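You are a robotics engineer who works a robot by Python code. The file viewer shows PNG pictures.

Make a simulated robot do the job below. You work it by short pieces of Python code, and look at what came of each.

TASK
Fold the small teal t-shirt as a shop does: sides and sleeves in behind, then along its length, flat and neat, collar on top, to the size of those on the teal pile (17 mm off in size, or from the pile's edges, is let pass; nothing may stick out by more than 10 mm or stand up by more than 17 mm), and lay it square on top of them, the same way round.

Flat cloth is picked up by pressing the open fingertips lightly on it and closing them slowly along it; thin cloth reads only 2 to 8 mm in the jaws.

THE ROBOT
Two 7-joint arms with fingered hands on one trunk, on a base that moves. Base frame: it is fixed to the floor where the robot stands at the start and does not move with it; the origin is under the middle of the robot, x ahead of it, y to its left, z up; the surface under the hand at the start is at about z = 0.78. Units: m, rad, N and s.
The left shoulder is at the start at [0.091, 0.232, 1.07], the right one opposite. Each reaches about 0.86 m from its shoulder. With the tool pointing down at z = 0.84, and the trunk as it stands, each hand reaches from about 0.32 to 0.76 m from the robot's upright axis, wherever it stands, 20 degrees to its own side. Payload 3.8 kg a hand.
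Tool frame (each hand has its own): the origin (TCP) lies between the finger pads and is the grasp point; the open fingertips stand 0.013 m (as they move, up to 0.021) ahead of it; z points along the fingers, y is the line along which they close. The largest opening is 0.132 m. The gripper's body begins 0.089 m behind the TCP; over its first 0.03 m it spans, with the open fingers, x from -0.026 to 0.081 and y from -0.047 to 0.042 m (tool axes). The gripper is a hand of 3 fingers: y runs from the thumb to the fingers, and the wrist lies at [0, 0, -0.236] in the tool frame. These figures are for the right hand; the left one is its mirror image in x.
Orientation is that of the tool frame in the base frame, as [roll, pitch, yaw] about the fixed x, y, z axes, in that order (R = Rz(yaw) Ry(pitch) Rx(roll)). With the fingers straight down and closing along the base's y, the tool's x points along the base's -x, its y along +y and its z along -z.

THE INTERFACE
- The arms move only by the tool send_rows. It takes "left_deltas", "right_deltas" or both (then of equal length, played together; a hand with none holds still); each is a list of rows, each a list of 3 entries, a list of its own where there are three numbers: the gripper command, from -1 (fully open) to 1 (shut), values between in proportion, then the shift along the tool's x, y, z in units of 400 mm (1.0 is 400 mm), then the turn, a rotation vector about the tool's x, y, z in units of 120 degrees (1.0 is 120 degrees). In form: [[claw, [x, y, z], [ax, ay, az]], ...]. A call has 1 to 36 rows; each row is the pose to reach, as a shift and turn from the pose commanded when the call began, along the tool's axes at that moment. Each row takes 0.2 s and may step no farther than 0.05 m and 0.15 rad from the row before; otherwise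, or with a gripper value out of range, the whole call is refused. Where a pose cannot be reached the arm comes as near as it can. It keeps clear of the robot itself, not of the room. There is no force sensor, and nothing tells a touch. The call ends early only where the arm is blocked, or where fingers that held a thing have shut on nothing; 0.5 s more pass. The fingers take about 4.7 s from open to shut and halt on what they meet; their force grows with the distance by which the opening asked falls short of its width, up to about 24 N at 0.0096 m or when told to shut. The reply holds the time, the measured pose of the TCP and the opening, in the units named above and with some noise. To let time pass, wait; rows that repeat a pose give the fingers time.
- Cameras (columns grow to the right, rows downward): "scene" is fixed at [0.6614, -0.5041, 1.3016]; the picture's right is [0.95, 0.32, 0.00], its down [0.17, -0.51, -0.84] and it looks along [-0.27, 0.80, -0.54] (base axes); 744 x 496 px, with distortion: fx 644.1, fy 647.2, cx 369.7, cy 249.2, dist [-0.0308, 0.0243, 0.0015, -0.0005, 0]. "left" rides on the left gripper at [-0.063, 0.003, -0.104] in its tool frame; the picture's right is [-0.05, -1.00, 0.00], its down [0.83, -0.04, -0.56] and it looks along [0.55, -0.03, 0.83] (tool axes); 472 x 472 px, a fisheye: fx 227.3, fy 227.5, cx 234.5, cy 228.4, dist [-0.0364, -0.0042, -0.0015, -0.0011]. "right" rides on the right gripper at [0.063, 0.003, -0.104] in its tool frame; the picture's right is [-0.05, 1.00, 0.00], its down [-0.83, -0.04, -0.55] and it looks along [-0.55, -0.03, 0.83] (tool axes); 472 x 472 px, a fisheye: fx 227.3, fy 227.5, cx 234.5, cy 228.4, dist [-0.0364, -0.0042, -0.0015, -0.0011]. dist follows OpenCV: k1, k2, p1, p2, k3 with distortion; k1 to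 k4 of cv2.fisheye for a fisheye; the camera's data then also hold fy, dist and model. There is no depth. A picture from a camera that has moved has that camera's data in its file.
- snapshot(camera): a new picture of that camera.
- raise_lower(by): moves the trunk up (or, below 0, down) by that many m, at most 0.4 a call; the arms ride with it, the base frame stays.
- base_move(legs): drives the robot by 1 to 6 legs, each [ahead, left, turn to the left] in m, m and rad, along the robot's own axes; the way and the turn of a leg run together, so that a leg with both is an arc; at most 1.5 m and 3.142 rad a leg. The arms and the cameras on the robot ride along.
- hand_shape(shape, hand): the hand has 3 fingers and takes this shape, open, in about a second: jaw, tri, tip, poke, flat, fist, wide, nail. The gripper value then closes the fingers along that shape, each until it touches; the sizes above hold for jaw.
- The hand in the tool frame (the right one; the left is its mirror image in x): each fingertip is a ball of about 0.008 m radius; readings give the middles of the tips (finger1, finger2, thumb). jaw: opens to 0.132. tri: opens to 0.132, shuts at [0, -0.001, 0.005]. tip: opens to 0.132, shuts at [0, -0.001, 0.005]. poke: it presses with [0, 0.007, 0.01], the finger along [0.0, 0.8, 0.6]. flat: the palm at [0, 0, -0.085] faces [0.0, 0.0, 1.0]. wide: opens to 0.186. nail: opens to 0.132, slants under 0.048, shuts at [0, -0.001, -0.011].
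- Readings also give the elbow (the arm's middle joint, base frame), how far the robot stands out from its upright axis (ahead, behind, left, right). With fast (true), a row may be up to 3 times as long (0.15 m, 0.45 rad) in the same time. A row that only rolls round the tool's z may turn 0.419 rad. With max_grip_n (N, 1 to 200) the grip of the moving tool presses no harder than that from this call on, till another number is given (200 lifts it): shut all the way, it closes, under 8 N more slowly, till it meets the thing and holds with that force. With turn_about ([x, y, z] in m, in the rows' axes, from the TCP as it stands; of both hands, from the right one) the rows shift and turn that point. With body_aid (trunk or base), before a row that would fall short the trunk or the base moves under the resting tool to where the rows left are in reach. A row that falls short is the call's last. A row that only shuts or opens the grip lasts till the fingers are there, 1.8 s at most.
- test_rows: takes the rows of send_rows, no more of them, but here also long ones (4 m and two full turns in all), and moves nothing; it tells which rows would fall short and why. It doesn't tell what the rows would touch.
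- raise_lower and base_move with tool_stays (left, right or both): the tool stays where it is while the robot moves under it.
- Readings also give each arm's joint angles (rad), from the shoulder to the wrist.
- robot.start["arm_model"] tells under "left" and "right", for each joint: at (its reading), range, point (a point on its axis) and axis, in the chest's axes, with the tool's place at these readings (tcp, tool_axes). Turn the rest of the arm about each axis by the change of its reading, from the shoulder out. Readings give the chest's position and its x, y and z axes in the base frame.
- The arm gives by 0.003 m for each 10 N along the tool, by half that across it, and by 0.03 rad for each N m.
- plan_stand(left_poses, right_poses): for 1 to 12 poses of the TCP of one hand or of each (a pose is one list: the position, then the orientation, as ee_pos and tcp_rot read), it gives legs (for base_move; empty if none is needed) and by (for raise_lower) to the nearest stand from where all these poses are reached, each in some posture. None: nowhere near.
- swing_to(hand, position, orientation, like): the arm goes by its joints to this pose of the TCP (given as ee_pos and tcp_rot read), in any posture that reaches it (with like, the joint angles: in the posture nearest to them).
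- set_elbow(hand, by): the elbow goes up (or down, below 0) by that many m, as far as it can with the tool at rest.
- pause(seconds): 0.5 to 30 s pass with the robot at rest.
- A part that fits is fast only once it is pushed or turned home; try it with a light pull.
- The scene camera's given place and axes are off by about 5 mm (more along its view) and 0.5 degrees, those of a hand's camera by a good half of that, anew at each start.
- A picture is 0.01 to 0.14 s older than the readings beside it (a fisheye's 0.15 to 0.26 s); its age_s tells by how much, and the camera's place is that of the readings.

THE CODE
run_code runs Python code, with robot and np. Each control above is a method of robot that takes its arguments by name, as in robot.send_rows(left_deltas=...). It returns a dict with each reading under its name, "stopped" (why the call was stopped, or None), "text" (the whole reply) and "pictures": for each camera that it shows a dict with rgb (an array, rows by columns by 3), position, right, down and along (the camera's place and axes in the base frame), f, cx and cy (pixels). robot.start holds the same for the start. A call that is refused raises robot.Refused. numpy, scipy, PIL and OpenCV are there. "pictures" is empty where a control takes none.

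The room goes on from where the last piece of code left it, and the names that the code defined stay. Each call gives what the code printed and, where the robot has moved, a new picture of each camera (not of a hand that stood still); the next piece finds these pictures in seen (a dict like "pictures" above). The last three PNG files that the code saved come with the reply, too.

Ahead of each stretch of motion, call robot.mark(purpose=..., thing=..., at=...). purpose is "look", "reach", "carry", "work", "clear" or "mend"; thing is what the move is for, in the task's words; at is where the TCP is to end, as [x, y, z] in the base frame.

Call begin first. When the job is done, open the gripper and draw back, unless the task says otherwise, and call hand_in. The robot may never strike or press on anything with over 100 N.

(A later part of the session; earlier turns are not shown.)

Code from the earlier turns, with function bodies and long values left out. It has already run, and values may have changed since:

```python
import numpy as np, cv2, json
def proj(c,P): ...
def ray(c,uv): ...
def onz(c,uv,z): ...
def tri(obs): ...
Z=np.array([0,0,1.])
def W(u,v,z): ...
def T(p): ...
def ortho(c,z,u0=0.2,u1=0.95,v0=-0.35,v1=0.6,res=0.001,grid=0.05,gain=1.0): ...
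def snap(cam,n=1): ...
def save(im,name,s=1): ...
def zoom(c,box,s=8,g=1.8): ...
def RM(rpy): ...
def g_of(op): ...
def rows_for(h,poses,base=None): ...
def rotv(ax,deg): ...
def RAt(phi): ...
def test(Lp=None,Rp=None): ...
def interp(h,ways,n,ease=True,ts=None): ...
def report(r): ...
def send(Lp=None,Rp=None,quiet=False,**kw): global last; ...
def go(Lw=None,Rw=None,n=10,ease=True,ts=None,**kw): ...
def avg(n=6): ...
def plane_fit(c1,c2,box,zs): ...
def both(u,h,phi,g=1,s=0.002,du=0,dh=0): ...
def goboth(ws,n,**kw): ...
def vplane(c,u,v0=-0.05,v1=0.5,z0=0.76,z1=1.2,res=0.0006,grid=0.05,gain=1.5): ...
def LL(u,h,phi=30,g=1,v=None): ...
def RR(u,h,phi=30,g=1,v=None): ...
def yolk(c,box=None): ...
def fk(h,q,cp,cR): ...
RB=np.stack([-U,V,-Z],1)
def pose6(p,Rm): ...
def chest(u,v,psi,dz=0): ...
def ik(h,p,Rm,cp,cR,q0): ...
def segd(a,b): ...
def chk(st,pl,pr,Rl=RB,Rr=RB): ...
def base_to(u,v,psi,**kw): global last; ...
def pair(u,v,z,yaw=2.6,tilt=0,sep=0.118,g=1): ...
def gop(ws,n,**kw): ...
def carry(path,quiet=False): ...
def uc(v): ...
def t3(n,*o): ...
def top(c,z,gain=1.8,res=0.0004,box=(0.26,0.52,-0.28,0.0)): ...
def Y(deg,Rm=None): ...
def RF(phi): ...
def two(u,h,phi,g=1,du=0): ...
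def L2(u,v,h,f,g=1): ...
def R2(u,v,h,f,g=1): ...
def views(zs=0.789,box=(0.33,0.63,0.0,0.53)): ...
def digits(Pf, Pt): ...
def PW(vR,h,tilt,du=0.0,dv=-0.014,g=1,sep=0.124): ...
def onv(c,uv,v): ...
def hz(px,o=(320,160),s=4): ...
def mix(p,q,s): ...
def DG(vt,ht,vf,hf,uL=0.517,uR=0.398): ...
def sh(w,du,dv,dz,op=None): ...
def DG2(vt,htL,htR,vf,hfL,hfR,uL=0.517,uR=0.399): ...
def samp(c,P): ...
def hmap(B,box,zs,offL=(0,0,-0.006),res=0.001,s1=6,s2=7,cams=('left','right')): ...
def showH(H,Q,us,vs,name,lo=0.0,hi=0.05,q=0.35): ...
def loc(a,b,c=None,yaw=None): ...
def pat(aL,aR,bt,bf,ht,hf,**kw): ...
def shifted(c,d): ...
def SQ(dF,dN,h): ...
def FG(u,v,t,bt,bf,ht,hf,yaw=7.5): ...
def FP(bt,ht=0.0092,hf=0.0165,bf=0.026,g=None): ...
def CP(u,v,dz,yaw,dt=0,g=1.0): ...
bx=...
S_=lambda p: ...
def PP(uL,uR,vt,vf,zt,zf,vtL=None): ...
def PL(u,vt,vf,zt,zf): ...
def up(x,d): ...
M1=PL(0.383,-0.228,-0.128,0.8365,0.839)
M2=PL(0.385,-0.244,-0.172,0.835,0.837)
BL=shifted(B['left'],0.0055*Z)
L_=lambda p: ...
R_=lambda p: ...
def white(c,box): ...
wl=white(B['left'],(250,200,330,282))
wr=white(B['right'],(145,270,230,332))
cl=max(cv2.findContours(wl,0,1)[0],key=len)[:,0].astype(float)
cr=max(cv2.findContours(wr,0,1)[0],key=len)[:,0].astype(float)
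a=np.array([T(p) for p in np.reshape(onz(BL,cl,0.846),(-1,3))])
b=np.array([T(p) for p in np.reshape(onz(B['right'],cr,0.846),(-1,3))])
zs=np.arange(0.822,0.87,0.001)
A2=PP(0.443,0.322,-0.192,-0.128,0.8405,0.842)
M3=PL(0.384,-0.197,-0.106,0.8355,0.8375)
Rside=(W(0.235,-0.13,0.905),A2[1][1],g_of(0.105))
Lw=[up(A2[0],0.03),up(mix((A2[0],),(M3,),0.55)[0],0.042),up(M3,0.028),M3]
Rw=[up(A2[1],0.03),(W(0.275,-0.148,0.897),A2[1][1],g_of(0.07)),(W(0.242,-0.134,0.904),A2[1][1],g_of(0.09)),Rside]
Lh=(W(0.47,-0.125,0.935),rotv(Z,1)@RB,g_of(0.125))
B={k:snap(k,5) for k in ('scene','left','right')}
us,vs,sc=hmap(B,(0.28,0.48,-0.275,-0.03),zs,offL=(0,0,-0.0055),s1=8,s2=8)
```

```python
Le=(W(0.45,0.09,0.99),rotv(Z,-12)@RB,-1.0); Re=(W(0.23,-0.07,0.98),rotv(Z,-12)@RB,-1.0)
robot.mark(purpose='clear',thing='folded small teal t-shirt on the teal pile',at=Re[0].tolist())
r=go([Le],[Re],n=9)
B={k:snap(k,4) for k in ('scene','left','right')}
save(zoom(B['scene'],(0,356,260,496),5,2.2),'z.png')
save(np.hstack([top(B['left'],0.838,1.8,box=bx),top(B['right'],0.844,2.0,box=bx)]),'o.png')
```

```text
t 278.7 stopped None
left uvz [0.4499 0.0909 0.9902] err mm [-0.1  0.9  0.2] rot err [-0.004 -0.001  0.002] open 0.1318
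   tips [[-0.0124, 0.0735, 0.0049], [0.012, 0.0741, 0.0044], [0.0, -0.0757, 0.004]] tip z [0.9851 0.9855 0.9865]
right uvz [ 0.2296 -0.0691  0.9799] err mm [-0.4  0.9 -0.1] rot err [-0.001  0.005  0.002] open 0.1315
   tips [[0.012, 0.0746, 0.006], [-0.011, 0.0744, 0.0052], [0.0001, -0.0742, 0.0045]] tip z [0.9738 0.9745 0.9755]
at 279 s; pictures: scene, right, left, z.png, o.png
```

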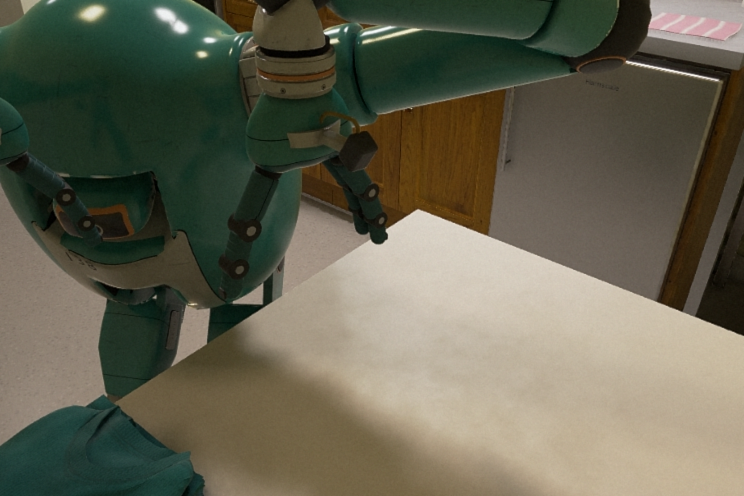

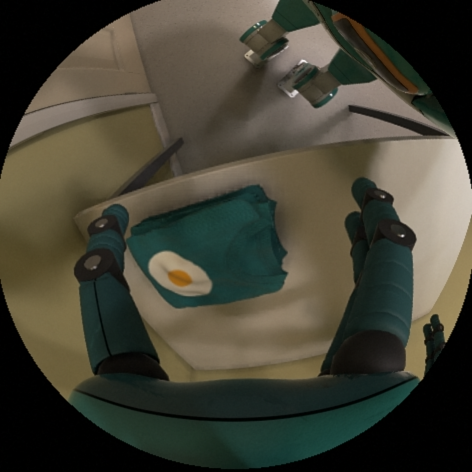

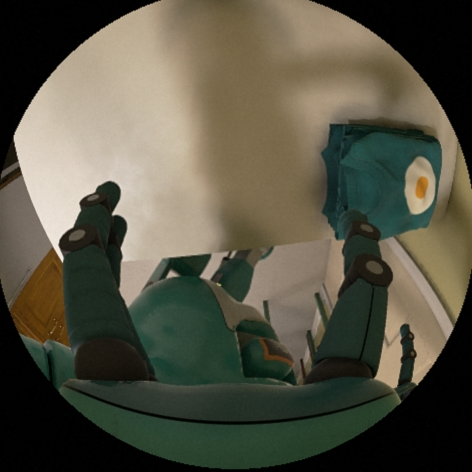

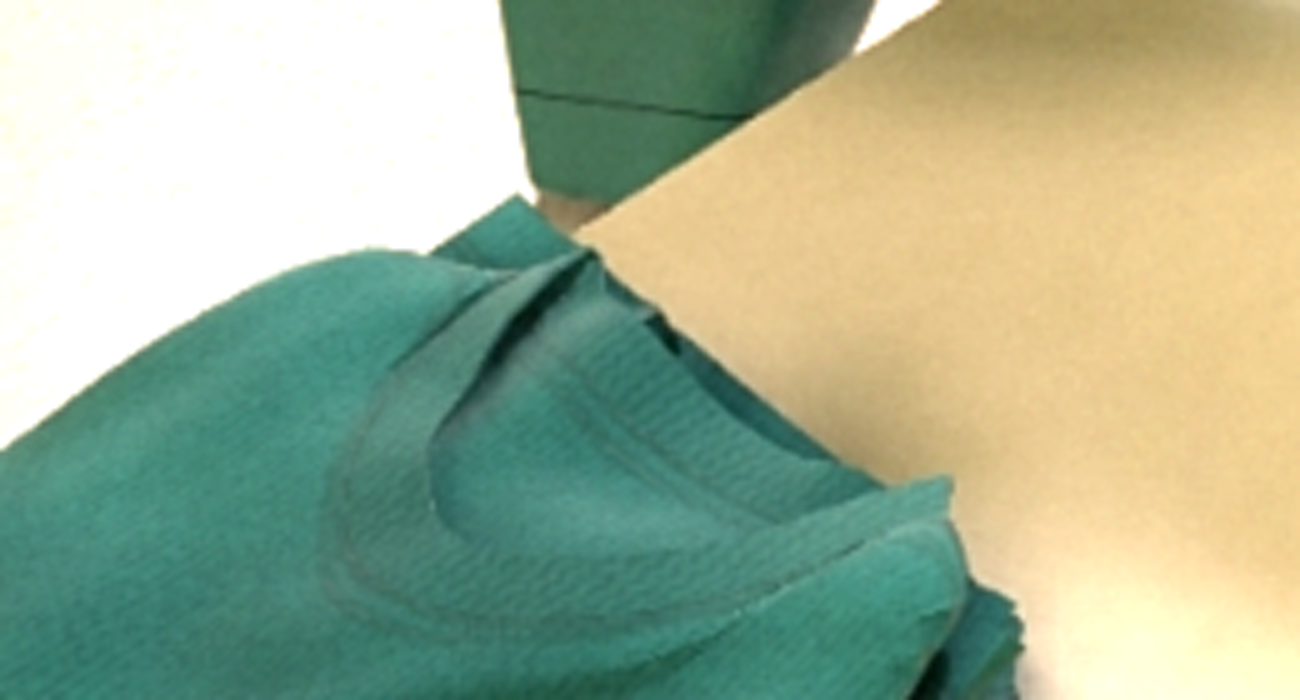

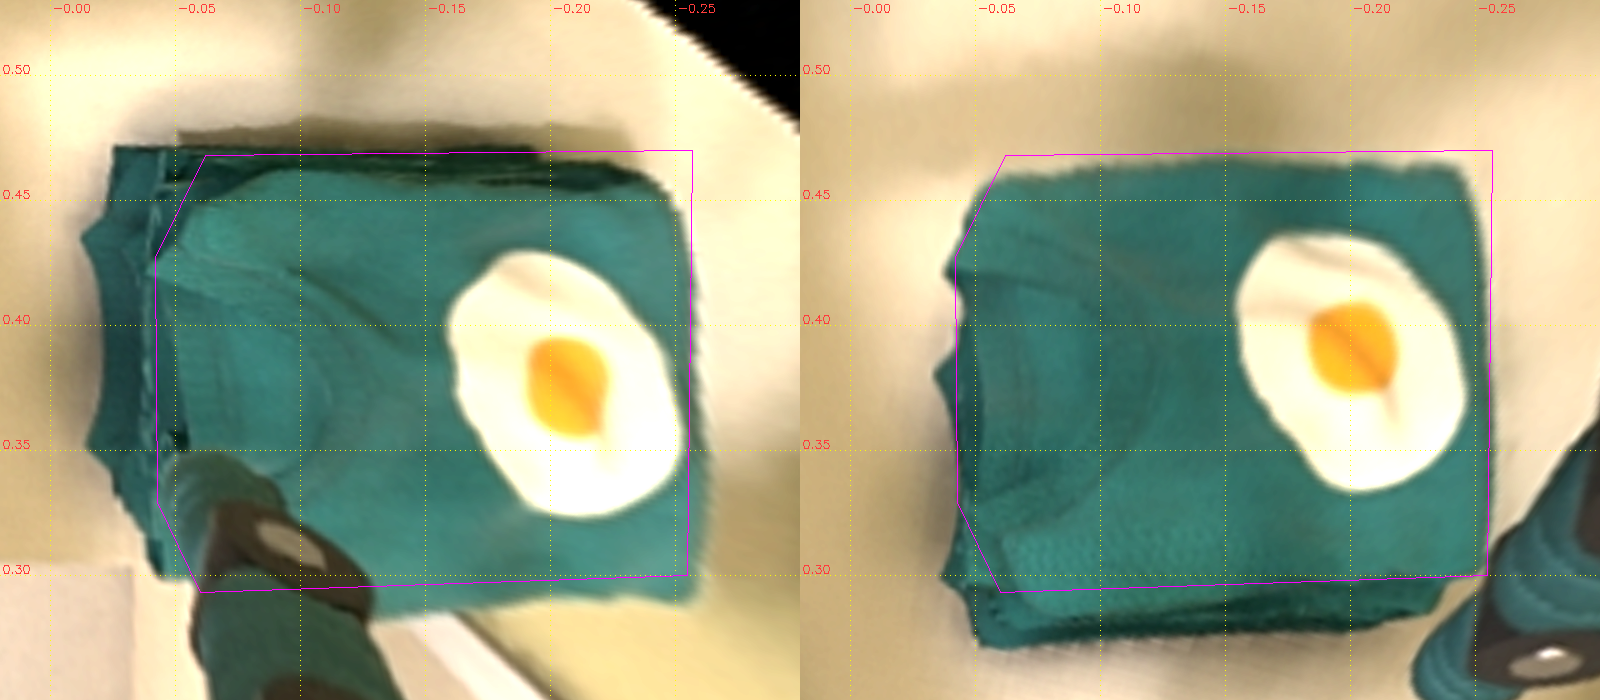

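Request:
hand_in()

```text
Handed in.
```

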